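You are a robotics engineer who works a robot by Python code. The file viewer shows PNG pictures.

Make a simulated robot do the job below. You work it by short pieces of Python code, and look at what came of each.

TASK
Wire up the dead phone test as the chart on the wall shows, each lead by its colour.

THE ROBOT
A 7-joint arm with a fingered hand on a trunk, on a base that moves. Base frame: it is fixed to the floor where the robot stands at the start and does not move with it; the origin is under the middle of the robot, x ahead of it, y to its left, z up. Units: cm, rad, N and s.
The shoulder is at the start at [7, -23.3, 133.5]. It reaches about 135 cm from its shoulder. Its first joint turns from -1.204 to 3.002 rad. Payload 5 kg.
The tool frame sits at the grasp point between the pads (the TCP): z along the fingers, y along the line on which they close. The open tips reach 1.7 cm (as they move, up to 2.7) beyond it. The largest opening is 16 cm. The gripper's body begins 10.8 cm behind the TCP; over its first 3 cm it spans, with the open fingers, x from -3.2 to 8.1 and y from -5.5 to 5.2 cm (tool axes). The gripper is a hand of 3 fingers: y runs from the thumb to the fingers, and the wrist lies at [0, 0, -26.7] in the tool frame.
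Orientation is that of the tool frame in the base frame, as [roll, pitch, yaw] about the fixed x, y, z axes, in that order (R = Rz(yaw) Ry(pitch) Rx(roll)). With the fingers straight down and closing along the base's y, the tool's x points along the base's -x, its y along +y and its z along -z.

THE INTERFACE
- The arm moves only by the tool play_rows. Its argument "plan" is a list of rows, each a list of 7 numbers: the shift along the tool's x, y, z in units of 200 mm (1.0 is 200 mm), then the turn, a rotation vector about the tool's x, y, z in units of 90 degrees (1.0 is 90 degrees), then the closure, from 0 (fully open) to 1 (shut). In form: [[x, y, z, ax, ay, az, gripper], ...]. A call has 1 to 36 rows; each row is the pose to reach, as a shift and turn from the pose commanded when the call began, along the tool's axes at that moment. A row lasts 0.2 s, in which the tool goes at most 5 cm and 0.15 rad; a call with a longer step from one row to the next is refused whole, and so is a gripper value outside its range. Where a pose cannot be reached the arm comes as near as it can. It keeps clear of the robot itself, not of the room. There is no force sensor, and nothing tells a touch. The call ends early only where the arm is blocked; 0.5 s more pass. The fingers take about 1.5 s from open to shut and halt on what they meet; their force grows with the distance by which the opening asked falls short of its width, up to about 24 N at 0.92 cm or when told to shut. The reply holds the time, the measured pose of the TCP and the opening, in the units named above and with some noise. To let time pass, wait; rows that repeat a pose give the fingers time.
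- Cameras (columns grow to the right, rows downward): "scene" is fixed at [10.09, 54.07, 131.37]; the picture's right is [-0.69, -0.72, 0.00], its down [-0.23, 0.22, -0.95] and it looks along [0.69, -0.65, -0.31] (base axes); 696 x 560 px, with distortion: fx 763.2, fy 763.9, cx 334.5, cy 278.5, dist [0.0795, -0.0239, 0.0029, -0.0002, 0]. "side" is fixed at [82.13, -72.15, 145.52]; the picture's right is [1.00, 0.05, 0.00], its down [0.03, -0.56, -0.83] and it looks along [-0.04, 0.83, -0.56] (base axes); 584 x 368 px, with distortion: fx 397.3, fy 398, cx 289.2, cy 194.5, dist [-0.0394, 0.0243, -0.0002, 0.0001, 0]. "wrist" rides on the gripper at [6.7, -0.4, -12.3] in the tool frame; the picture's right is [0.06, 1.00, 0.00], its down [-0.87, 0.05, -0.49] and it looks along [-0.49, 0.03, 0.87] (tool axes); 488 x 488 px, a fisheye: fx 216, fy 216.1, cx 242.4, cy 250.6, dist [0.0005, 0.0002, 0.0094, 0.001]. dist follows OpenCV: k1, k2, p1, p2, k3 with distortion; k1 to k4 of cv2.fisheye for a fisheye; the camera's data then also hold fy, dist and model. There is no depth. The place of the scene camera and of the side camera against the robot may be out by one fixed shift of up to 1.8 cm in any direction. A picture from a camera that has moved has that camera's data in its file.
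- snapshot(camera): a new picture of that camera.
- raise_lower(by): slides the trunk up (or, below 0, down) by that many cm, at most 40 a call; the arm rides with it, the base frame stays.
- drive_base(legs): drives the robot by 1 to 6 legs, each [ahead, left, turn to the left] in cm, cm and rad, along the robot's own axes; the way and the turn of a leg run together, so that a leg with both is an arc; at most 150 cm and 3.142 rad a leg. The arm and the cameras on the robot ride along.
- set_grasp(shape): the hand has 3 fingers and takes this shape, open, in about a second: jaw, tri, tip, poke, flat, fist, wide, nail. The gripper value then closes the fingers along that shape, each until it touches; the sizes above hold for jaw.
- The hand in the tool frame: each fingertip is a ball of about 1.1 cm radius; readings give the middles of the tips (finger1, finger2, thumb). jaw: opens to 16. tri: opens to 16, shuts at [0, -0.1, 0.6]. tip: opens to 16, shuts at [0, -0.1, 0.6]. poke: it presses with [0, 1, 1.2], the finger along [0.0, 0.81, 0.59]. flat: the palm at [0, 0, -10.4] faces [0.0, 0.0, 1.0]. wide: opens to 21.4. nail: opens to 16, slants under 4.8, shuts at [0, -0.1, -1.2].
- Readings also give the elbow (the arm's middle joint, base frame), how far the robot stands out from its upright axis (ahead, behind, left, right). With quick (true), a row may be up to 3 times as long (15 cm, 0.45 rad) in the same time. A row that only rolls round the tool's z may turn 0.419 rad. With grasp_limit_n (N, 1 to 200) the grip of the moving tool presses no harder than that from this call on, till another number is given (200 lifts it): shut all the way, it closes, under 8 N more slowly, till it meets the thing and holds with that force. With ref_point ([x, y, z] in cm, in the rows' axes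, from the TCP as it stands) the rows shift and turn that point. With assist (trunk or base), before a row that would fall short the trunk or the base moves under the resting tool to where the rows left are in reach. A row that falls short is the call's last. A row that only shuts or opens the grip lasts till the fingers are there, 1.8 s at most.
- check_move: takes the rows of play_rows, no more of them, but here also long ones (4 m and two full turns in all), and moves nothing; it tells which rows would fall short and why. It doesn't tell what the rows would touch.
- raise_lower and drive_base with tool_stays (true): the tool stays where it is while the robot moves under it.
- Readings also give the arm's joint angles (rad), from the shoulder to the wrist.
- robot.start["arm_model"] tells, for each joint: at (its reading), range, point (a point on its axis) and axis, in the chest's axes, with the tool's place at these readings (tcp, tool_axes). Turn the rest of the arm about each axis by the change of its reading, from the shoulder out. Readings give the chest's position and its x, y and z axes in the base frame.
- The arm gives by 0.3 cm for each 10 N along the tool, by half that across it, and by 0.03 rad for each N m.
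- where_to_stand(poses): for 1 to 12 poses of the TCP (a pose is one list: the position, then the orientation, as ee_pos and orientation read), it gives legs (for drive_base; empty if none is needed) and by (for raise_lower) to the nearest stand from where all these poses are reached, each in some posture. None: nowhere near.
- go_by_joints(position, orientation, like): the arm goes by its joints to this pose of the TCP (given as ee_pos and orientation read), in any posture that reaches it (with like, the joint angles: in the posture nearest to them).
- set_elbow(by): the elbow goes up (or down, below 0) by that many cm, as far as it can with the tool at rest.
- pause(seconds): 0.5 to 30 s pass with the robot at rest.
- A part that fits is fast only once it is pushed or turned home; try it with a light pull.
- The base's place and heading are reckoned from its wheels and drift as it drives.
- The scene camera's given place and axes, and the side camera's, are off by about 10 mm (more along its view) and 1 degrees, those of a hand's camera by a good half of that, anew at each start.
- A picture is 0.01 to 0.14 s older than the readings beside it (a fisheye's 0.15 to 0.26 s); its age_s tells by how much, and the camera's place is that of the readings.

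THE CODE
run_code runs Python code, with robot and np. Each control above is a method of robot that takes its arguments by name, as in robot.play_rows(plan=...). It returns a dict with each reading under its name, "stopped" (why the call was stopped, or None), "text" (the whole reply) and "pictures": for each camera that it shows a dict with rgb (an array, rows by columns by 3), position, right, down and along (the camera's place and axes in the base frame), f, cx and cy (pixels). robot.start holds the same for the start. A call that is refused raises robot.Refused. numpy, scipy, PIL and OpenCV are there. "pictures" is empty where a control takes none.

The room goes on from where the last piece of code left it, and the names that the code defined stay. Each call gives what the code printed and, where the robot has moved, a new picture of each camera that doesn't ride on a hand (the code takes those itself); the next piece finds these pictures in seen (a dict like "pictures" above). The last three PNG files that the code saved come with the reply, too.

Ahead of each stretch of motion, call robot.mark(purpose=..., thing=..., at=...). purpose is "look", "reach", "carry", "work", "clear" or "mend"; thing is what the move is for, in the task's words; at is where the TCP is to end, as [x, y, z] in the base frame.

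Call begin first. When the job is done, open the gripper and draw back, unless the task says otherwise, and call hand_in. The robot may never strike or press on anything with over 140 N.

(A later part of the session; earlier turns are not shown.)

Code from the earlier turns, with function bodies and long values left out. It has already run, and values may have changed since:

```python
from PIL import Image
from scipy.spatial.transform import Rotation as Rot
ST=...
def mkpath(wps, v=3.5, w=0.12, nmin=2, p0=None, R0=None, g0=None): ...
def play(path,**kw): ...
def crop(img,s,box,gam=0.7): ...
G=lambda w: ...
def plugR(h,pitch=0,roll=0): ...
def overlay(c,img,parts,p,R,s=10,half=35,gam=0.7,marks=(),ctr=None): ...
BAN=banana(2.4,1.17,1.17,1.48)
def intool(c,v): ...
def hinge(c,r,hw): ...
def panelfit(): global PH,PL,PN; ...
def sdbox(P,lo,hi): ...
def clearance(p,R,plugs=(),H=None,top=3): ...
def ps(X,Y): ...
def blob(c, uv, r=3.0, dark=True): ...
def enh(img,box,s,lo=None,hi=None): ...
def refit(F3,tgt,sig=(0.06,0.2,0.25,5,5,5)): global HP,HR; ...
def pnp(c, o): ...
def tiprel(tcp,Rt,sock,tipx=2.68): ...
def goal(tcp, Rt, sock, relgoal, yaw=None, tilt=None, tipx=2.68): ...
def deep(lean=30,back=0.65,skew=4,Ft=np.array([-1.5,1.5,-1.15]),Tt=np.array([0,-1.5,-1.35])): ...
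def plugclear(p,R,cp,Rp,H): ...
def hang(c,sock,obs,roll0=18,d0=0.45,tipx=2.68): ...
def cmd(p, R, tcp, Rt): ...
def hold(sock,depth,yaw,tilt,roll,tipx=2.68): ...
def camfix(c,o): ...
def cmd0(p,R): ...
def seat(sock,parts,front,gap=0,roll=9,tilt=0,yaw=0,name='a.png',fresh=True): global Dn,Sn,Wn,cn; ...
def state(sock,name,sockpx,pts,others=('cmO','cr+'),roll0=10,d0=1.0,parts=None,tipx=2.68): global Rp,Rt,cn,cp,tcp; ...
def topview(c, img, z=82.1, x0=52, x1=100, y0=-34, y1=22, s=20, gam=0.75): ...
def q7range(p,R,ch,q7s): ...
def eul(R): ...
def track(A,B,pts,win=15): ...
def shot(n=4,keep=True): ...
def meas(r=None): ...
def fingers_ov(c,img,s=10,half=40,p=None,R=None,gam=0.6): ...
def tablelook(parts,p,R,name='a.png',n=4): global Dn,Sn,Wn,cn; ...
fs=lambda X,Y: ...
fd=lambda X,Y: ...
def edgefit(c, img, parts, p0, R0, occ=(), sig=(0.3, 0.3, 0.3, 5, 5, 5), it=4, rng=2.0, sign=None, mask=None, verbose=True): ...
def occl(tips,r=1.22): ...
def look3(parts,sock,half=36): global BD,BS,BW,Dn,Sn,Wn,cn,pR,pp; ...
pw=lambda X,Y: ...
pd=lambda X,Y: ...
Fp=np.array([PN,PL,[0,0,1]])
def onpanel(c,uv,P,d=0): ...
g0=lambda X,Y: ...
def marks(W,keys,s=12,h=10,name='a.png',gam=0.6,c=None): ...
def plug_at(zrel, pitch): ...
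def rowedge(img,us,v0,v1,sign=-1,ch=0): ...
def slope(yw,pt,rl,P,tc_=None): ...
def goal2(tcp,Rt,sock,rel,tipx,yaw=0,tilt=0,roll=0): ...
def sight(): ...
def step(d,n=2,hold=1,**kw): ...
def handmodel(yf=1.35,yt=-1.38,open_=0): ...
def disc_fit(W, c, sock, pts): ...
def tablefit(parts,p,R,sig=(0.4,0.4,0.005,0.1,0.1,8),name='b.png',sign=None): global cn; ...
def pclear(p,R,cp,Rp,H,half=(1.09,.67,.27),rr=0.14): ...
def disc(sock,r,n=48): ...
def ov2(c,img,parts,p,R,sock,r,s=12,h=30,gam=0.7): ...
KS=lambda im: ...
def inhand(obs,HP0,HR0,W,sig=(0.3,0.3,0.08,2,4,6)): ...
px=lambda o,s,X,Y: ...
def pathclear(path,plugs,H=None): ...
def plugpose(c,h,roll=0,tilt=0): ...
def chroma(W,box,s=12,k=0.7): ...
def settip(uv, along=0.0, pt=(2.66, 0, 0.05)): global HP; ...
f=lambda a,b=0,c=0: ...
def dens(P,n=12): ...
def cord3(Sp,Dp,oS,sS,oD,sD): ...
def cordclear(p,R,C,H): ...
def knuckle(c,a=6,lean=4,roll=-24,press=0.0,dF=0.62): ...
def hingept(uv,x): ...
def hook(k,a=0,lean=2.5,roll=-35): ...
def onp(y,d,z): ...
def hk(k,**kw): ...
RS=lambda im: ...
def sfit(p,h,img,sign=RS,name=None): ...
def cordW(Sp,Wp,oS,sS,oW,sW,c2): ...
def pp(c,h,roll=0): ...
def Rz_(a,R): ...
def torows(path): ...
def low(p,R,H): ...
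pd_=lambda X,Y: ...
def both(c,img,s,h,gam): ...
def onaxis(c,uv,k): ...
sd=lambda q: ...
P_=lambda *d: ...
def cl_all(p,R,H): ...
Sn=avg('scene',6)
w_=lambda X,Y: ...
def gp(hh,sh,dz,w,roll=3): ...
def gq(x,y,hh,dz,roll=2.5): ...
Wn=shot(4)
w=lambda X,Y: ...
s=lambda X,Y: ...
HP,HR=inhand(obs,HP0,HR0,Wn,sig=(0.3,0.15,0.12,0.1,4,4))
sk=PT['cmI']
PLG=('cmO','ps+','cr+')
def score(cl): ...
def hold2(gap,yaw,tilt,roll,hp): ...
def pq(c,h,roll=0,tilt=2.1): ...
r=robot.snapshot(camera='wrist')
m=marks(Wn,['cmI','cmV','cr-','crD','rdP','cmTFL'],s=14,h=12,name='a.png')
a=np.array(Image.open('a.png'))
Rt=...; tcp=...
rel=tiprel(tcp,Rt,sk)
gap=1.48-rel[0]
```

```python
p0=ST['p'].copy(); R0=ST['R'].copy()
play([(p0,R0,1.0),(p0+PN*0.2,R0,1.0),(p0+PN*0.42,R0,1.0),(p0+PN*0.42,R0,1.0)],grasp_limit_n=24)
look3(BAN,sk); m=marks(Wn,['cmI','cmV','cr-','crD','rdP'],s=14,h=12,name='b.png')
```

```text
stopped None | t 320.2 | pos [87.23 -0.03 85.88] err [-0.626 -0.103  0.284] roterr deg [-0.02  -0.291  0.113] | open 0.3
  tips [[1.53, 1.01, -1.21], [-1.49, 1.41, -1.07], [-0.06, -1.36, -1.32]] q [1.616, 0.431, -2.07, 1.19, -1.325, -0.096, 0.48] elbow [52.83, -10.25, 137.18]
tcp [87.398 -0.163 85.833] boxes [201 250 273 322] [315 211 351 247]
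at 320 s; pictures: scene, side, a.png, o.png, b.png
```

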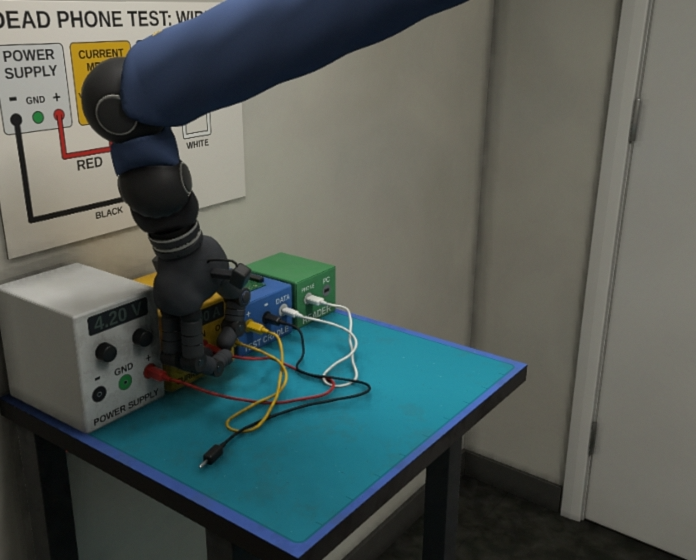

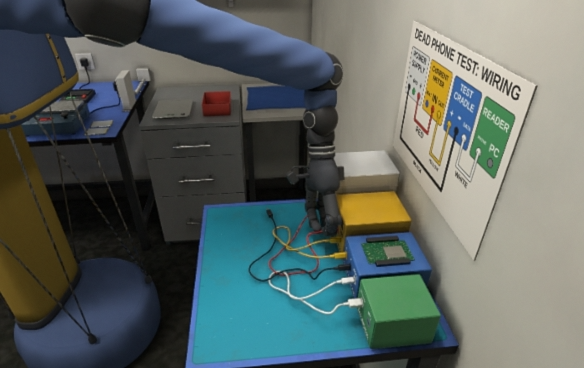

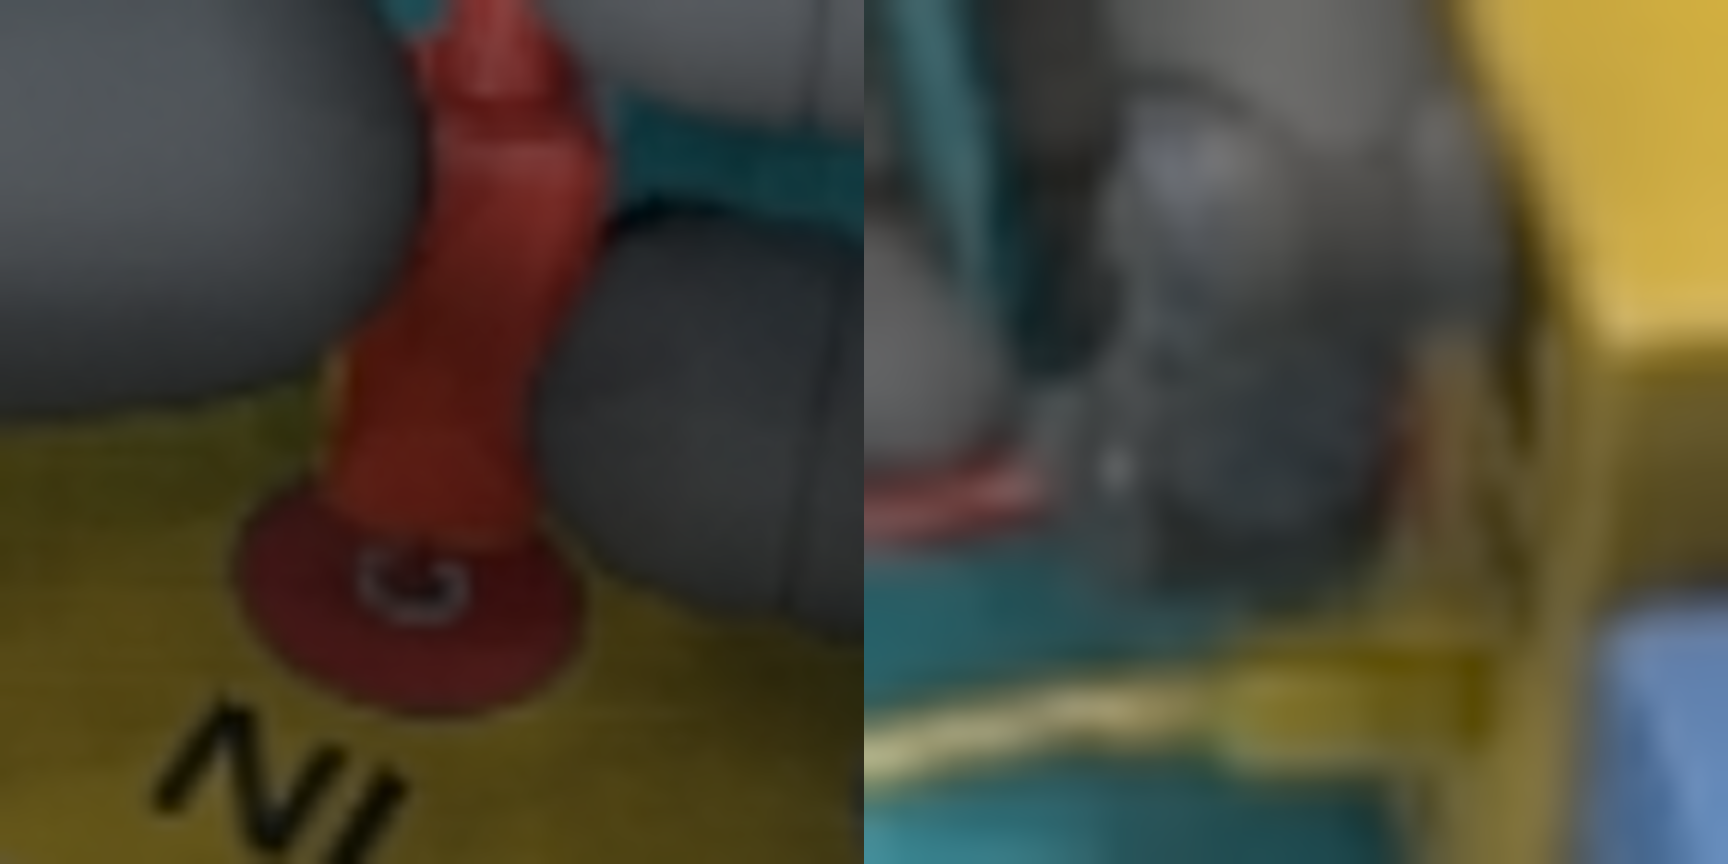

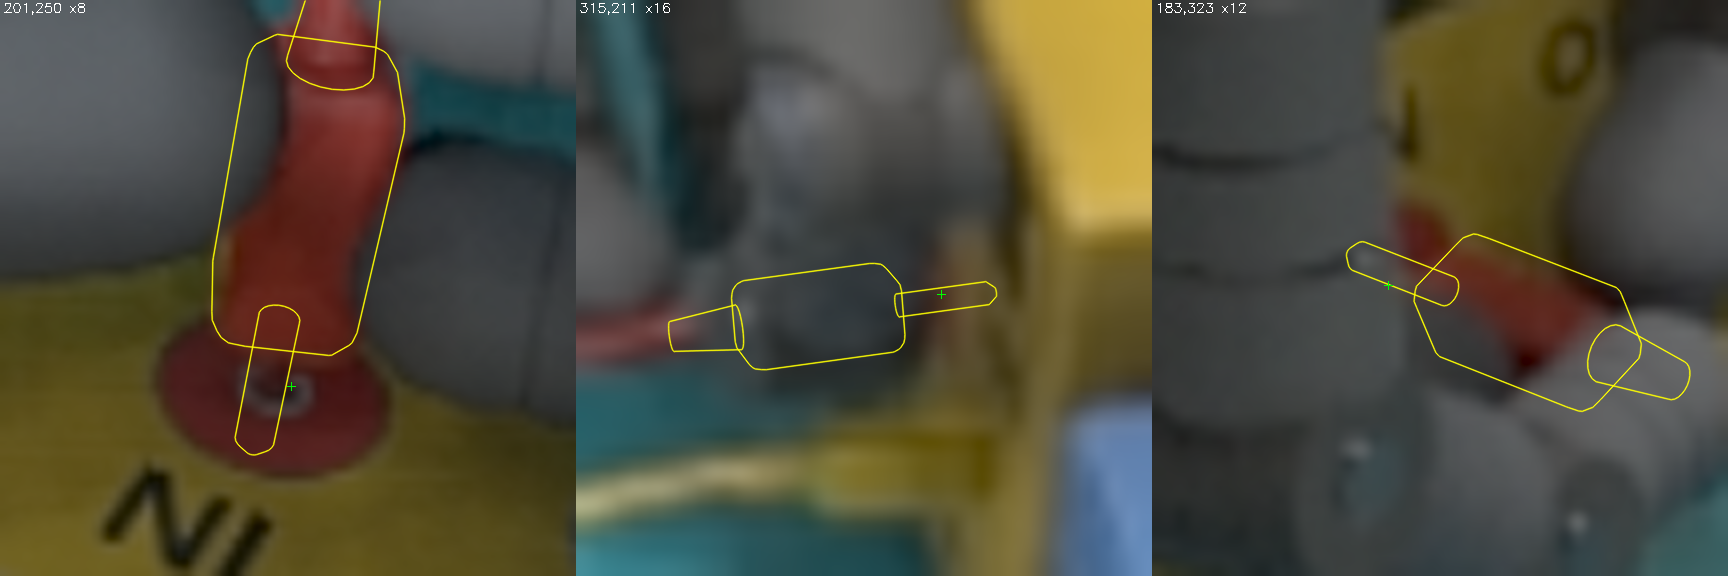

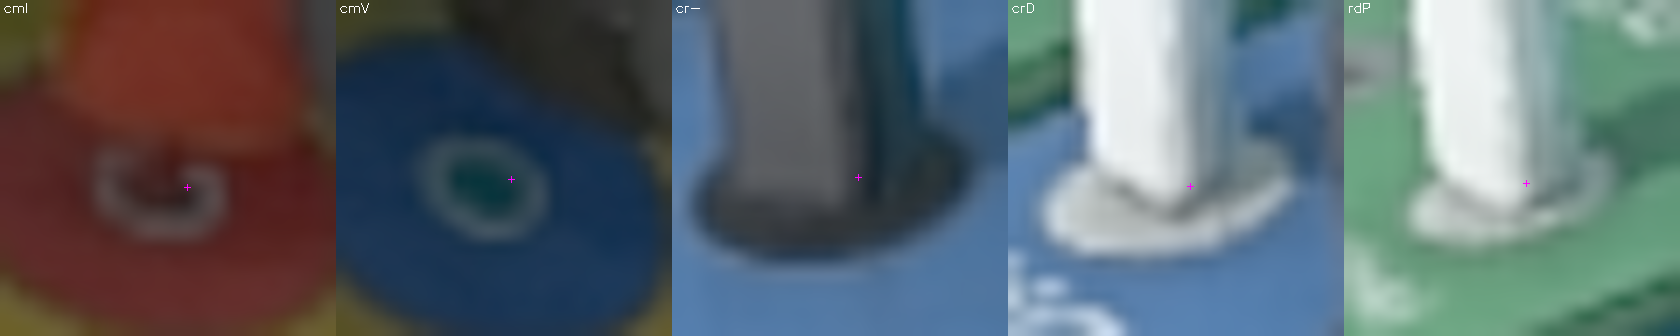

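```python
cn,tcp,Rt=camfix(Wn,{'cmI':m('cmI',160,191),'cmV':m('cmV',482,188),'cr-':m('cr-',830,188),'crD':m('crD',1168,193),'rdP':m('rdP',1512,193)})
rel=tiprel(tcp,Rt,sk); print(Fp@(tcp-ST['p']))
gap=1.48-rel[0]; print('gap',gap)
offp=np.array([-0.05,0.0,0.2])  # unloaded offset
hp2=np.array([-1.72,-0.13,-0.53])
pa,Ra=hold2(gap,3,5,-24,hp2)
pc,Rc=cmd(pa,Ra,tcp+PN*0.0,Rt)
# unloaded offset: remove the lag along PN
lag=-(Fp@(tcp-ST['p']))[0]-0.04; pc=pc-PN*lag
print('lag',lag,'move',Fp@(pc-(ST['p']-PN*lag)),np.degrees(Rot.from_matrix(ST['R'].T@Rc).as_rotvec()))
for op in(0.05,0.4): print(op,clearance(pa,Ra,plugs=PLG,H=handmodel(open_=op),top=4))
print(clearance(tcp,Rt,plugs=PLG,H=handmodel(open_=0.4),top=4))
print(clearance(pa+PN*gap,Ra,plugs=PLG,H=handmodel(open_=0.05),top=5))
```

```text
shift [-0.053  0.108 -0.091] res [-0.6  0.7  0.4 -0.2  1.3 -0.7  0.4  0.3 -0.9 -0.5]
tip rel (in,left,up) [ 0.736 -0.054  0.019] yaw 2.5 tilt 2.7
[-0.526 -0.049  0.147]
gap 0.7443378283790322
lag 0.48552312558311733 move [-0.387  0.156  0.043] [ 1.336 -2.127  0.433]
0.05 [(0.46, 'Tdist', 'plug cmO'), (0.66, 'Fprox', 'plug ps+'), (0.68, 'Tdist', 'relief cmO'), (0.71, 'Tmid', 'plug cmO')]
0.4 [(0.44, 'Tdist', 'plug cmO'), (0.57, 'Fprox', 'plug ps+'), (0.66, 'Tdist', 'relief cmO'), (0.67, 'Fmid', 'plug ps+')]
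[(0.11, 'Tdist', 'plug cmO'), (0.48, 'Tdist', 'relief cmO'), (0.59, 'palm', 'ps'), (0.63, 'Tmid', 'plug cmO')]
[(0.25, 'Tdist', 'plug cmO'), (0.51, 'Fdist', 'cm'), (0.56, 'Fprox', 'knR'), (0.62, 'Tprox', 'cm'), (0.65, 'Tmid', 'plug cmO')]
at 320 s; pictures: none, as the robot has not moved
```

```python
robot.mark(purpose='reach',thing='red lead plug at meter IN (grip further back)',at=[float(x) for x in pc])
p0=ST['p'].copy(); R0=ST['R'].copy(); pu=p0-PN*lag
play([(p0-PN*lag*0.6,R0,1.0),(pu,R0,1.0),(pu,R0,G(1.0))]+mkpath([(pc,Rc,G(1.0))],p0=pu,R0=R0,g0=G(1.0),nmin=2)+[(pc,Rc,G(1.0))],grasp_limit_n=16)
HPold=HP.copy(); HP=hp2.copy()
look3(BAN,sk); m=marks(Wn,['cmI','cmV','cr-','crD','rdP'],s=14,h=12,name='b.png')
```

```text
stopped None | t 322.0 | pos [86.85  0.1  85.83] err [-0.12   0.005  0.191] roterr deg [-0.135 -0.067  0.265] | open 1.1
  tips [[1.49, 1.58, -1.21], [-1.49, 1.59, -1.23], [-0.04, -1.71, -1.28]] q [1.625, 0.452, -2.072, 1.255, -1.312, -0.15, 0.524] elbow [52.18, -11.2, 137.62]
tcp [86.816 -0.084 85.872] boxes [199 254 271 326] [315 211 351 247]
at 322 s; pictures: scene, side, a.png, o.png, b.png
```

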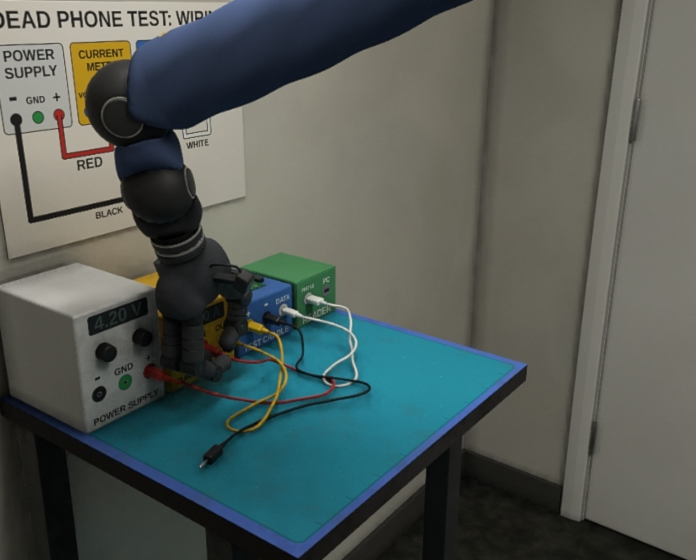

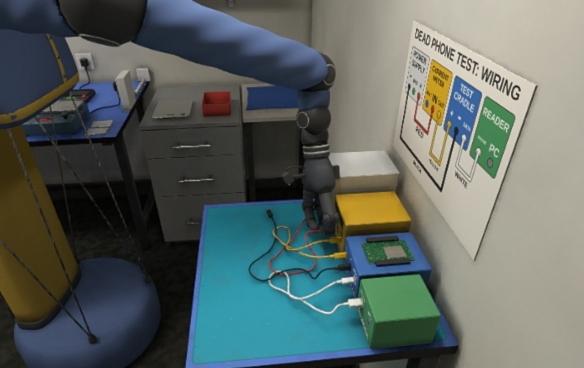

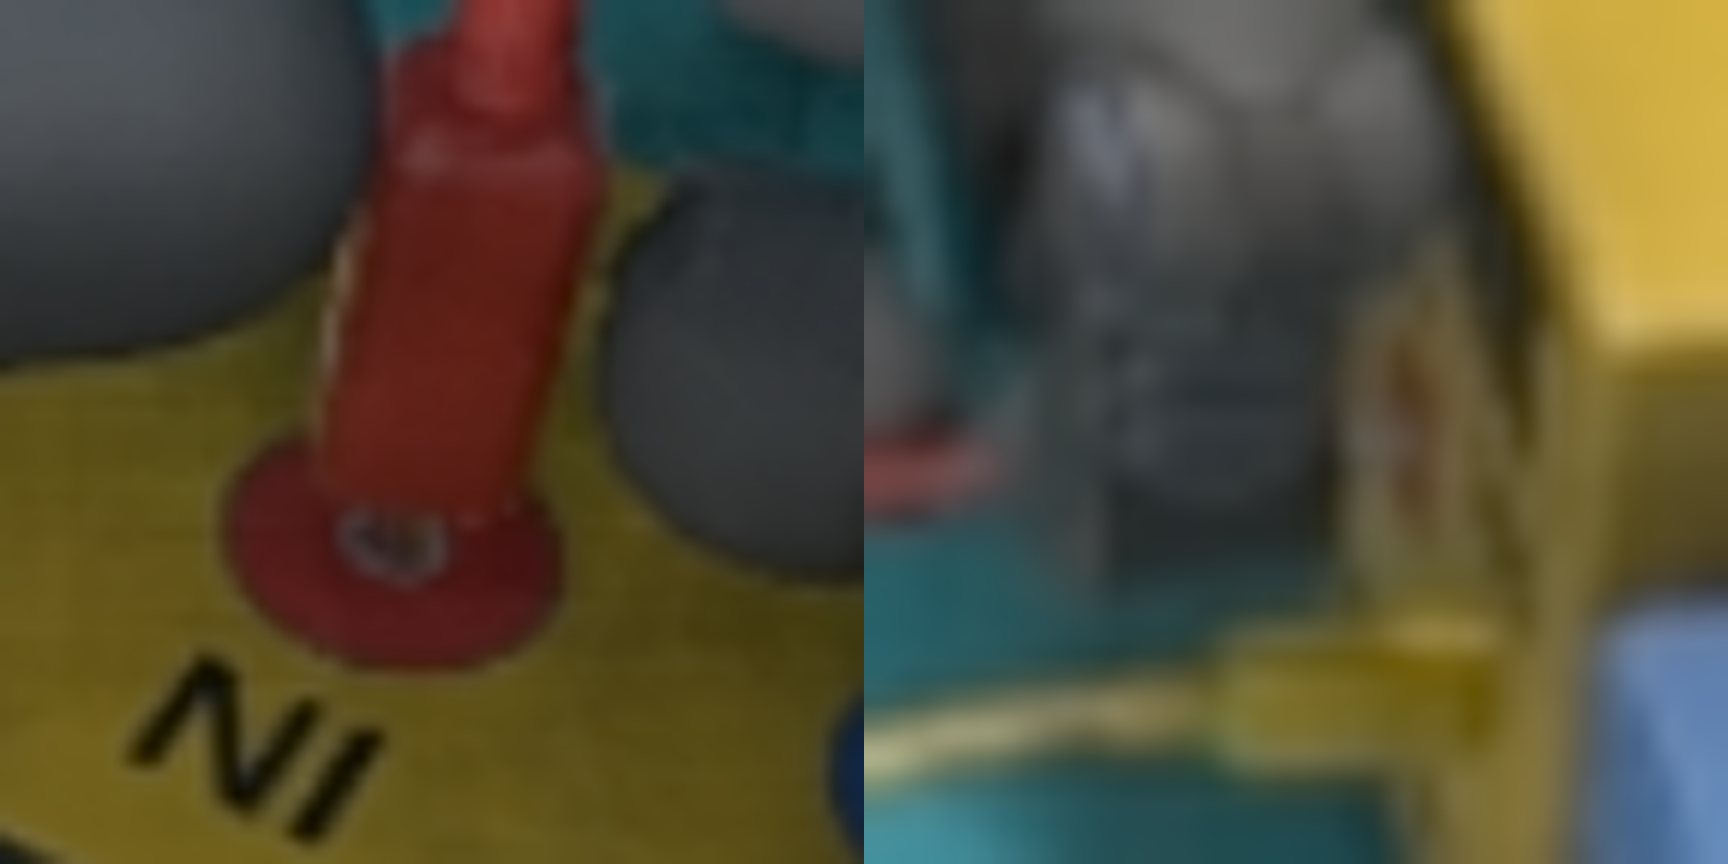

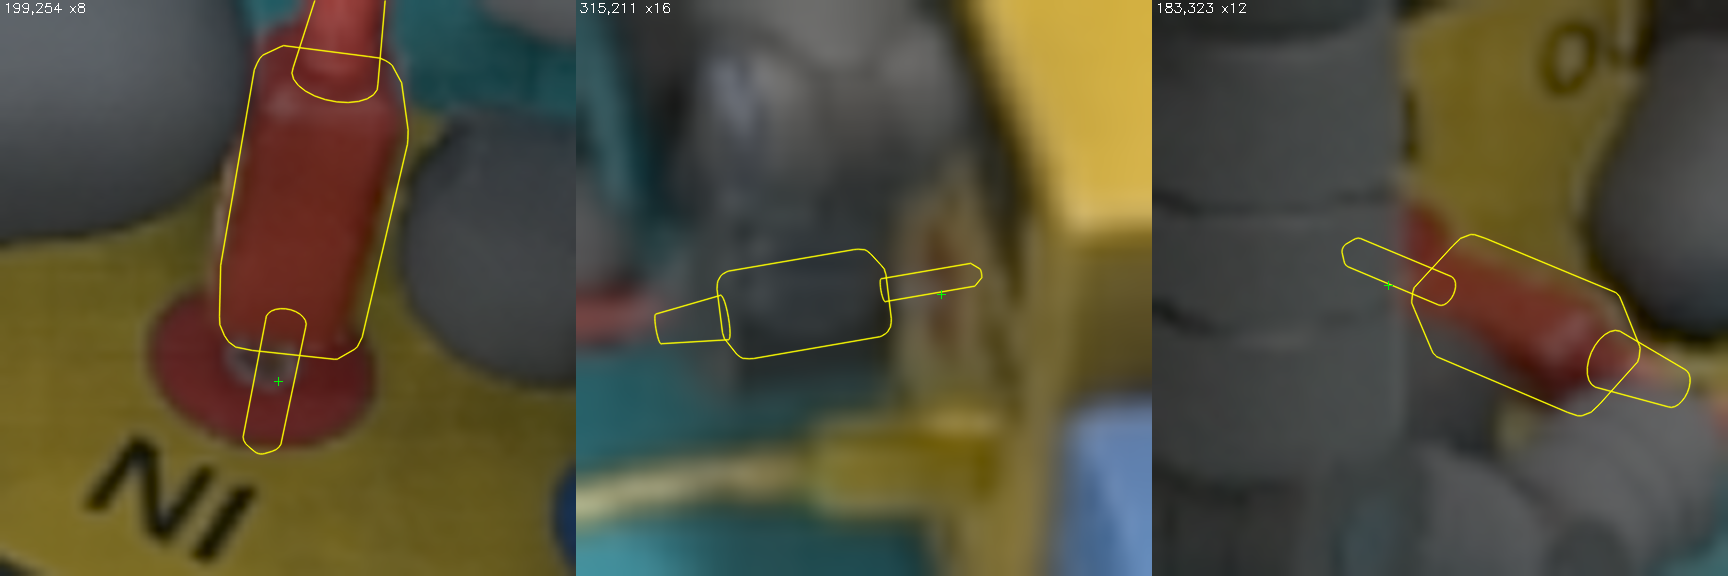

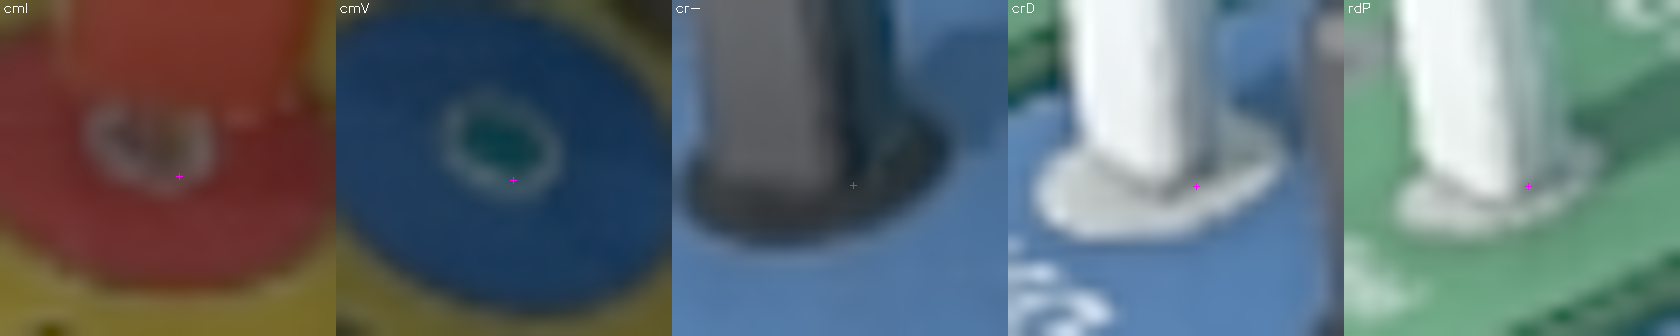

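```python
cn,tcp,Rt=camfix(Wn,{'cmI':m('cmI',150,143),'cmV':m('cmV',503,145),'cr-':m('cr-',816,172),'crD':m('crD',1158,176),'rdP':m('rdP',1500,185)})
print('vs plan',Fp@(tcp-pa),np.degrees(Rot.from_matrix(Ra.T@Rt).as_rotvec()))
cp=sk-PN*(1.2+gap); print('plug centre in tool',Rt.T@(cp-tcp), 'tips in plug frame',[(Fp@(tcp+Rt@t-cp)).round(2) for t in Wn['tips']])
print(clearance(tcp+PN*0.9,Rt,plugs=PLG,H=handmodel(open_=0.05),top=5))
```

```text
shift [ 0.165  0.191 -0.08 ] res [ 0.7  1.1 -1.6  1.1  0.9 -0.8  1.5 -0.4 -0.4 -1.2]
vs plan [0.053 0.06  0.007] [ 0.005  0.188 -0.152]
plug centre in tool [-1.656 -0.18  -0.511] tips in plug frame [array([-3.4 ,  1.39, -0.01]), array([-0.45,  1.86,  0.02]), array([-1.43, -1.37,  1.27])]
[(0.28, 'Tdist', 'plug cmO'), (0.3, 'Fdist', 'cm'), (0.36, 'Fprox', 'knR'), (0.4, 'Tprox', 'cm'), (0.46, 'palm', 'ps')]
at 322 s; pictures: none, as the robot has not moved
```

```python
robot.mark(purpose='work',thing='red lead plug into meter IN',at=[float(x) for x in ST['p']+PN*0.75])
p0=ST['p'].copy(); R0=ST['R'].copy(); dl=-PL*0.05
play([(p0+dl,R0,G(0.5)),(p0+dl,R0,1.0),(p0+dl,R0,1.0)]+[(p0+dl+PN*d,R0,1.0) for d in(0.25,0.6,0.95,0.95)],grasp_limit_n=24)
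look3(BAN,sk); m=marks(Wn,['cmI','cmV','cr-','crD','rdP'],s=14,h=12,name='b.png')
```

```text
stopped None | t 323.8 | pos [87.56  0.02 85.88] err [-0.357 -0.169  0.241] roterr deg [-0.097  0.005  0.208] | open 0.34
  tips [[1.5, 0.93, -1.37], [-1.53, 1.49, -1.14], [0.01, -1.21, -1.31]] q [1.62, 0.442, -2.072, 1.225, -1.309, -0.143, 0.504] elbow [52.59, -10.78, 137.43]
tcp [87.589 -0.141 85.763] boxes [201 251 273 323] [316 211 352 247]
at 324 s; pictures: scene, side, a.png, o.png, b.png
```

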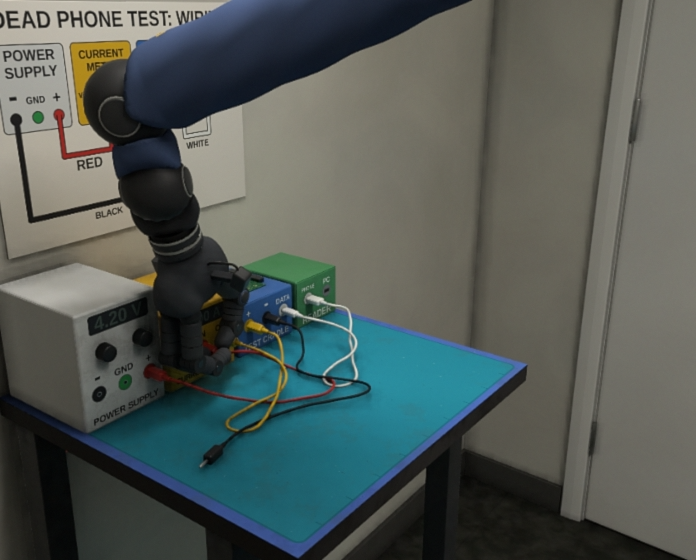

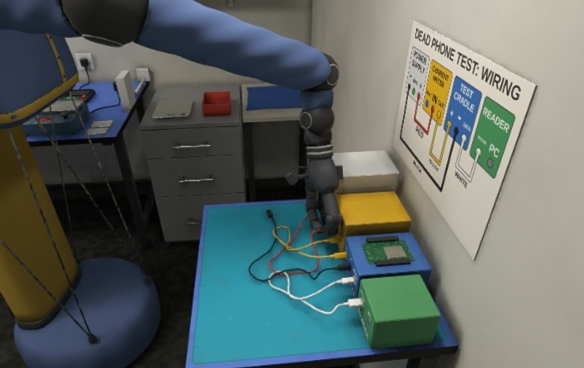

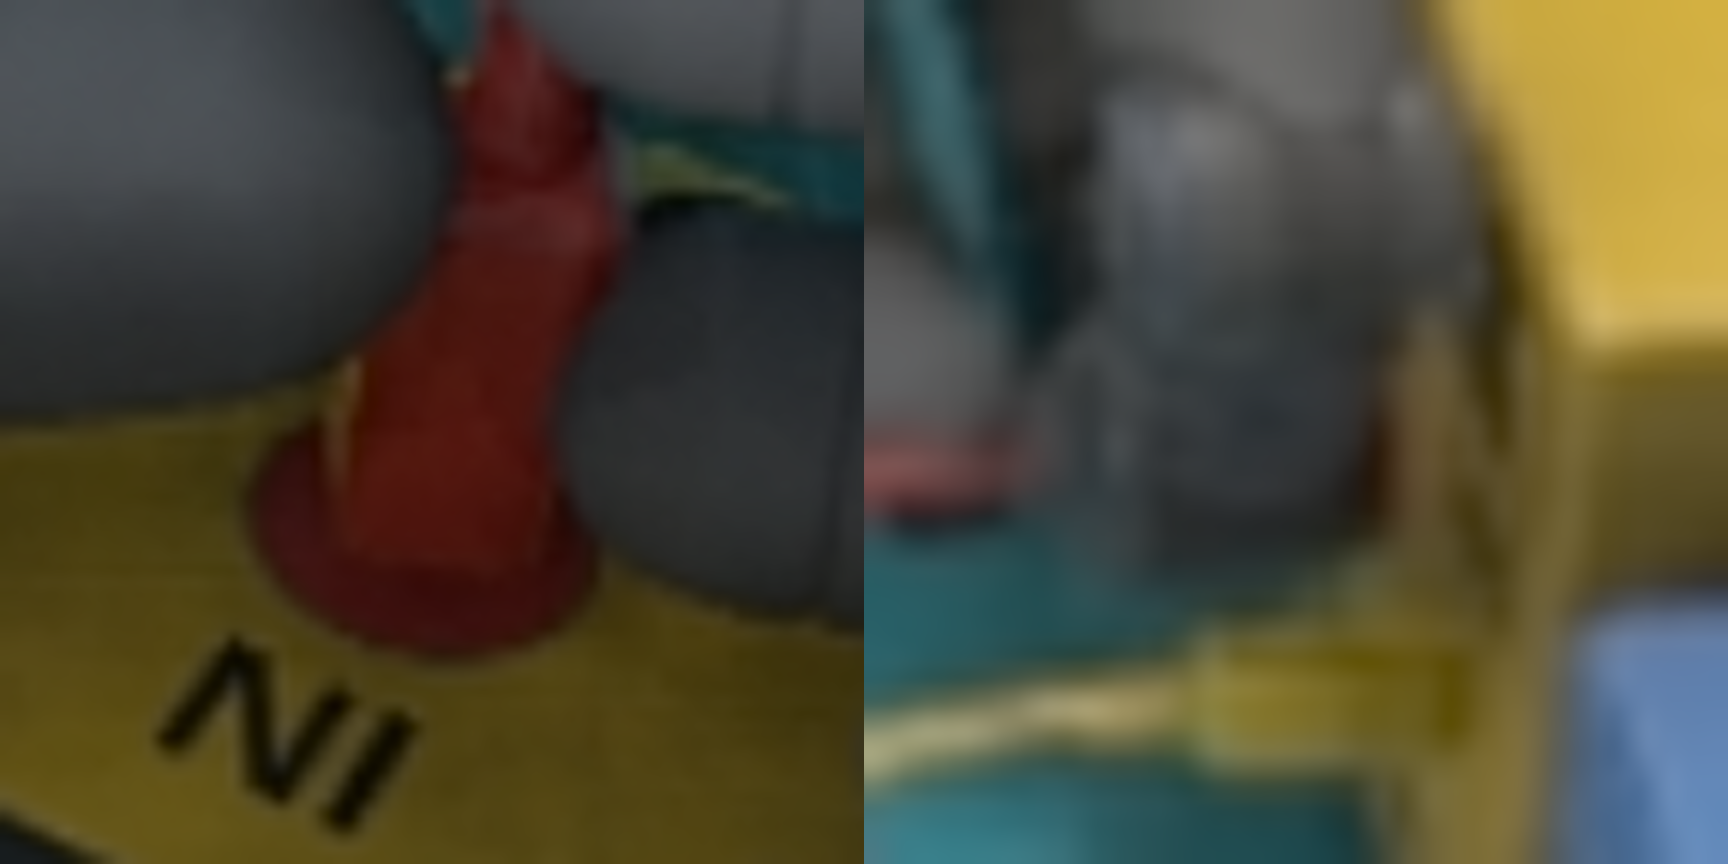

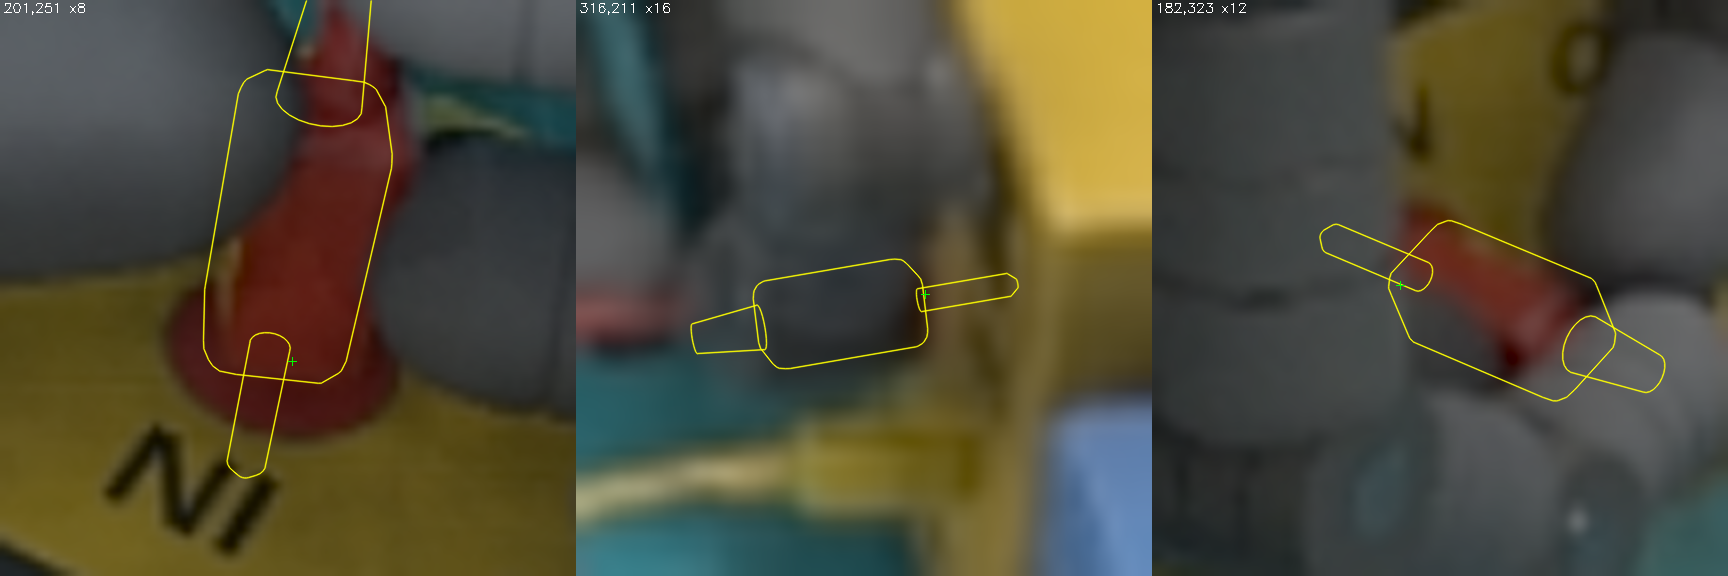

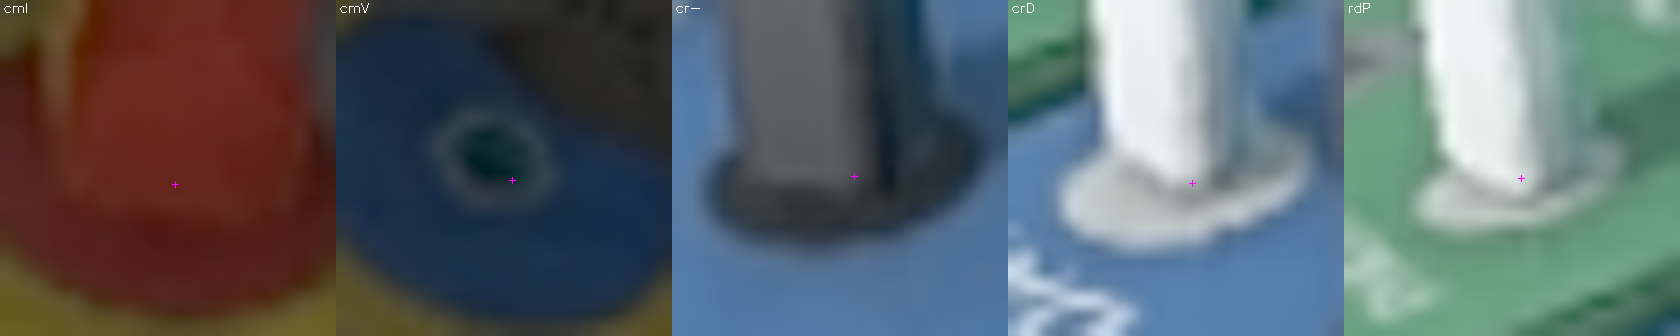

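```python
Wprev=Wn
step((0.45,-0.03,0),n=2,hold=1)
look3(BAN,sk); m=marks(Wn,['cmI','cmV','cr-','crD','rdP'],s=14,h=12,name='b.png')
```

```text
stopped None | t 324.7 | pos [87.73  0.01 85.83] err [-0.636 -0.218  0.191] roterr deg [-0.207 -0.029  0.322] | open 0.35
  tips [[1.5, 0.93, -1.37], [-1.53, 1.49, -1.14], [0.01, -1.21, -1.31]] q [1.62, 0.435, -2.084, 1.215, -1.299, -0.134, 0.503] elbow [52.59, -10.58, 137.42]
tcp [87.833 -0.169 85.859] boxes [202 250 274 322] [317 211 353 247]
at 325 s; pictures: scene, side, a.png, o.png, b.png
```

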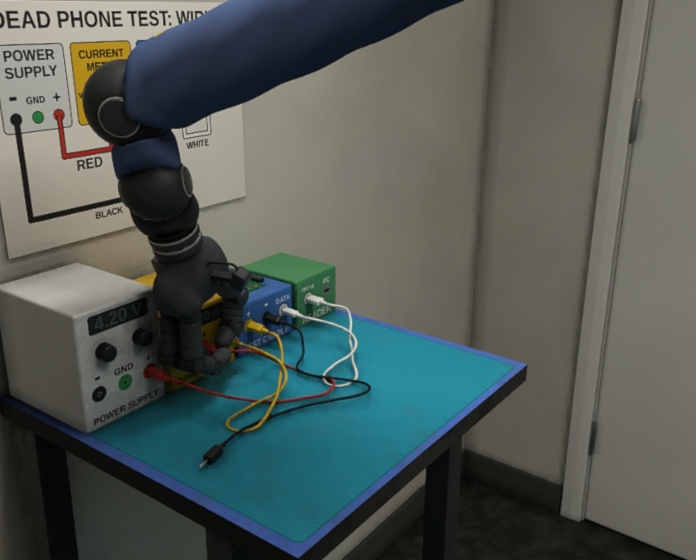

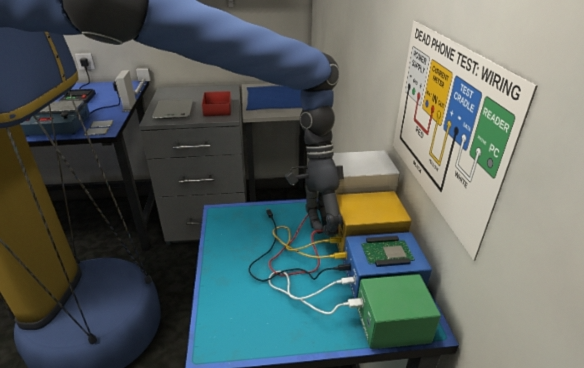

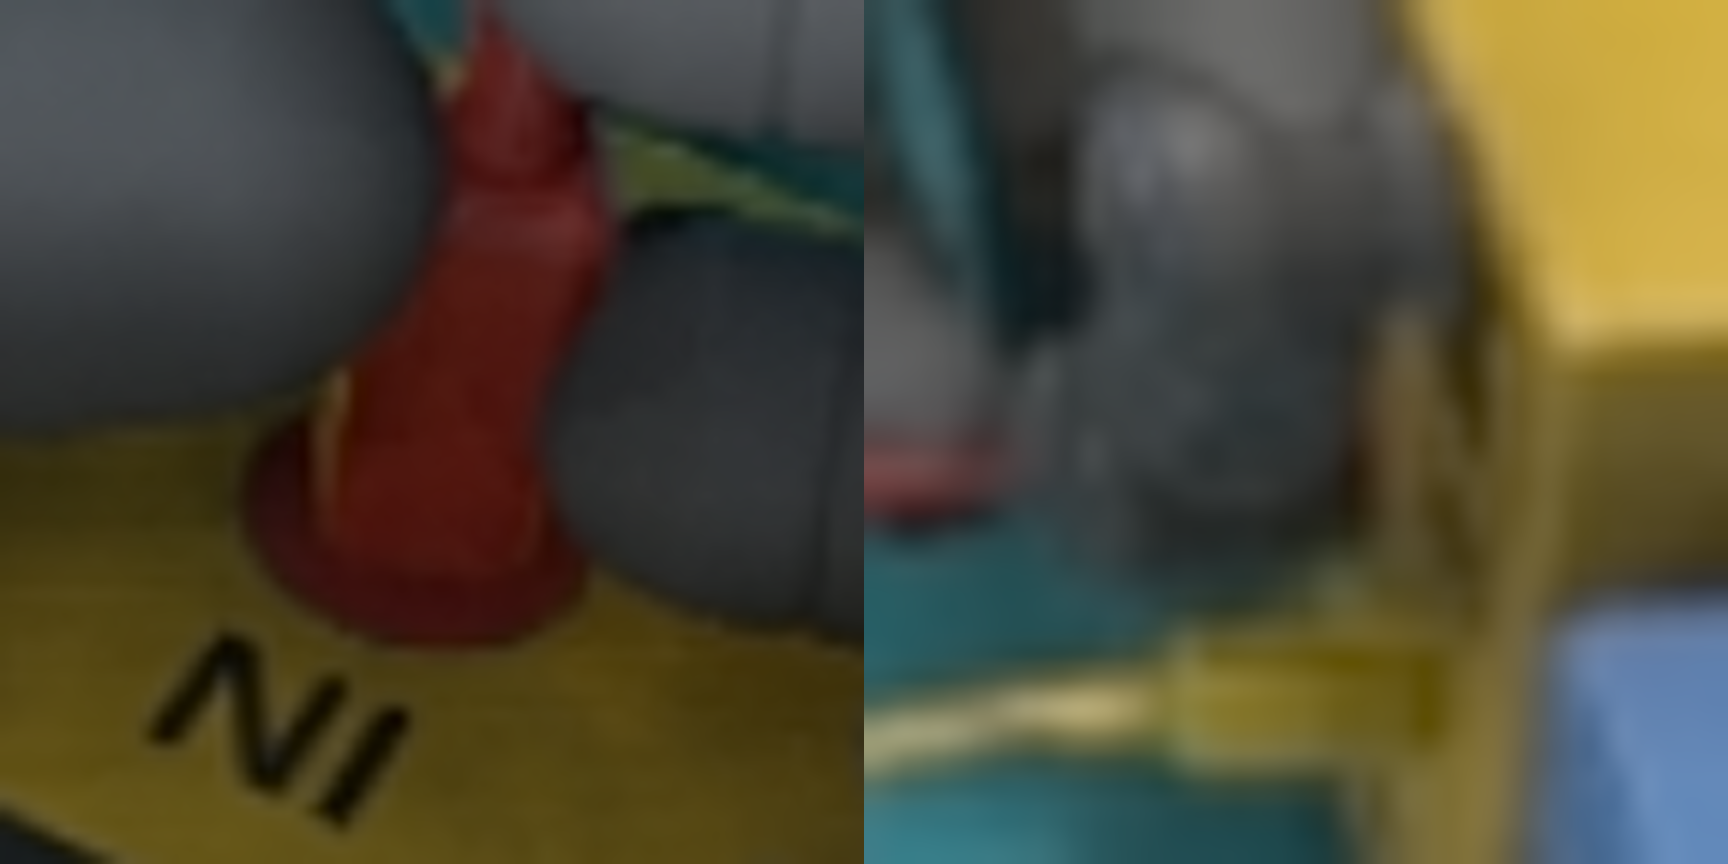

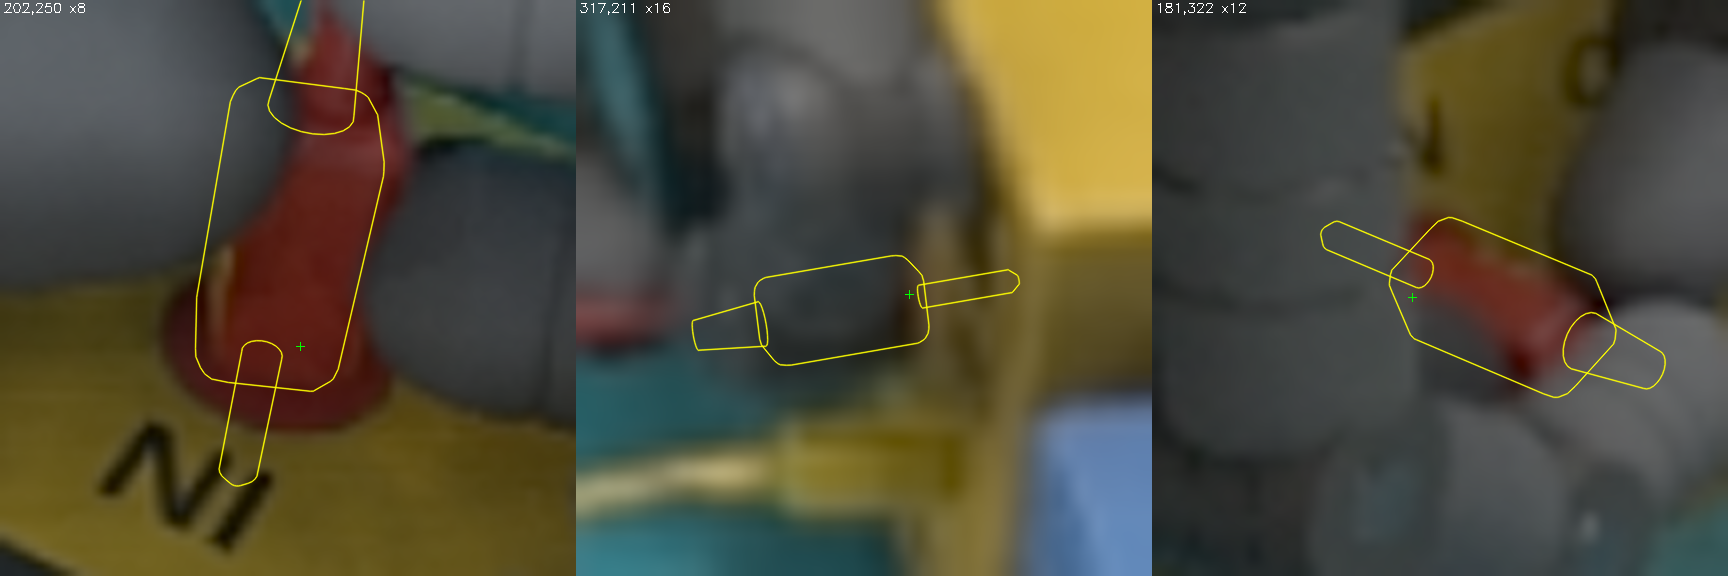

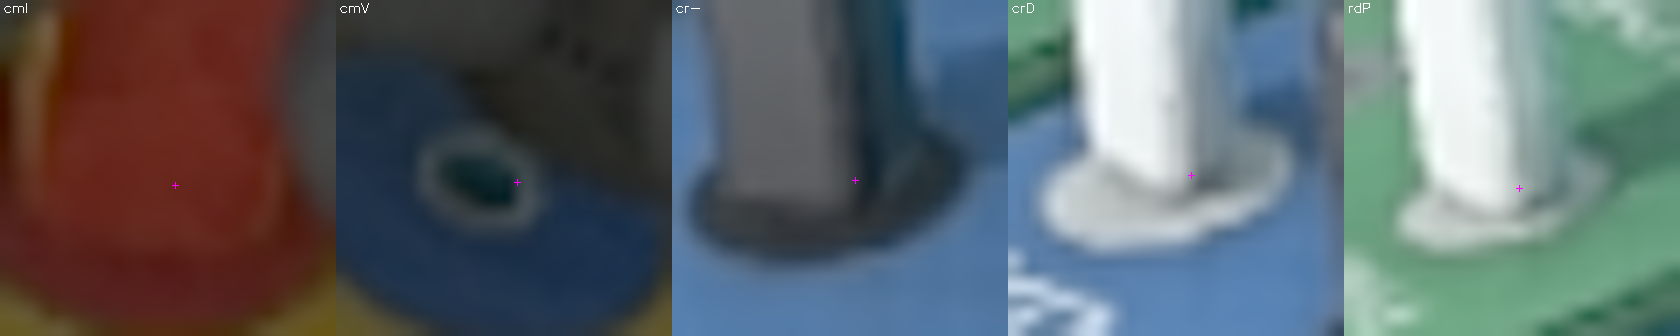

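```python
cn,tcp,Rt=camfix(Wn,{'cmV':m('cmV',478,181),'cr-':m('cr-',826,190),'crD':m('crD',1166,188),'rdP':m('rdP',1503,203)})
print(clearance(tcp,Rt,plugs=PLG,H=handmodel(open_=0.05),top=6))
ims=[]
for gp in(0,0.2):
    Rp=plugR(PH,0,-23); ims.append(overlay(cn,Wn['f32'],BAN[:1],sk-PN*(1.2+gp),Rp,14,30,gam=0.6,marks=[sk],ctr=sk-PN*1.2))
Image.fromarray(np.hstack(ims)).save('a.png'); print(BAN[0] if not hasattr(BAN[0],'shape') else (BAN[0].min(0),BAN[0].max(0)))
```

```text
shift [-0.085  0.162 -0.067] res [ 0.   0.7  0.8 -0.   0.7 -0.4 -0.8 -0.8]
[(0.2, 'Tdist', 'plug cmO'), (0.46, 'Fdist', 'cm'), (0.54, 'Tprox', 'cm'), (0.62, 'Tdist', 'relief cmO'), (0.62, 'palm', 'ps'), (0.63, 'Fprox', 'knR')]
(array([-1.2  , -0.585, -0.585]), array([1.2  , 0.585, 0.585]))
at 325 s; pictures: a.png
```

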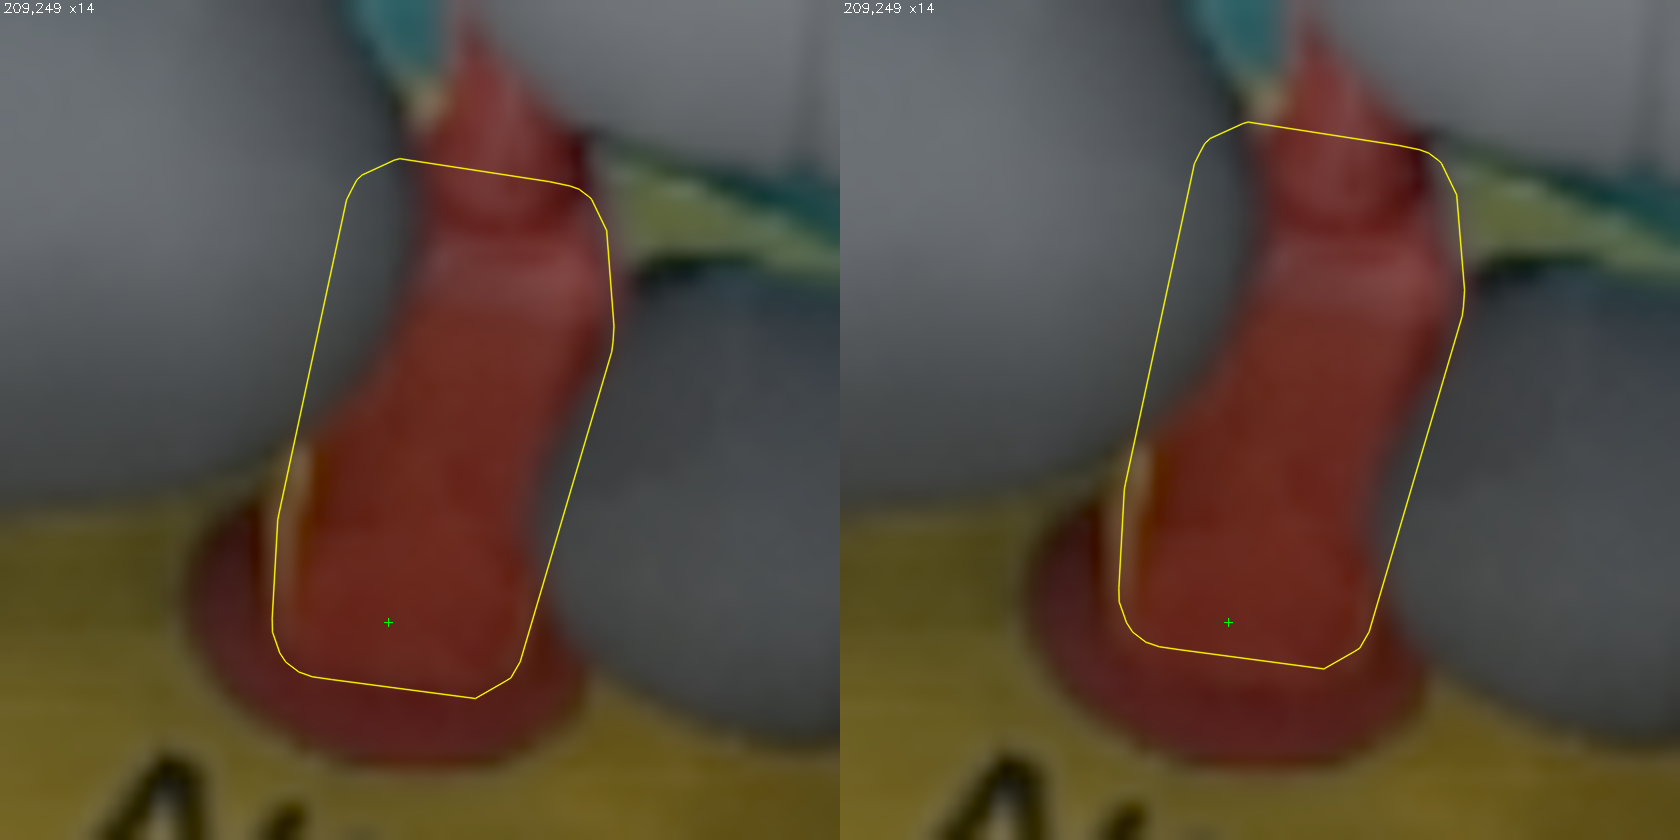

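```python
Wprev=Wn; BWp=BW.copy()
step((0.28,0,0),n=1,hold=1)
Wn=shot(6)
Image.fromarray(np.hstack([crop(Wprev['f32'],12,BWp,0.6),crop(Wn['f32'],12,BWp,0.6)])).save('a.png')
```

```text
stopped None | t 325.6 | pos [87.79 -0.12 85.9 ] err [-0.853 -0.39   0.261] roterr deg [-0.224  0.025  0.379] | open 0.36
  tips [[1.52, 1.01, -1.29], [-1.53, 1.49, -1.14], [0.01, -1.21, -1.31]] q [1.62, 0.433, -2.084, 1.21, -1.3, -0.133, 0.499] elbow [52.54, -10.6, 137.42]
at 326 s; pictures: scene, side, a.png
```

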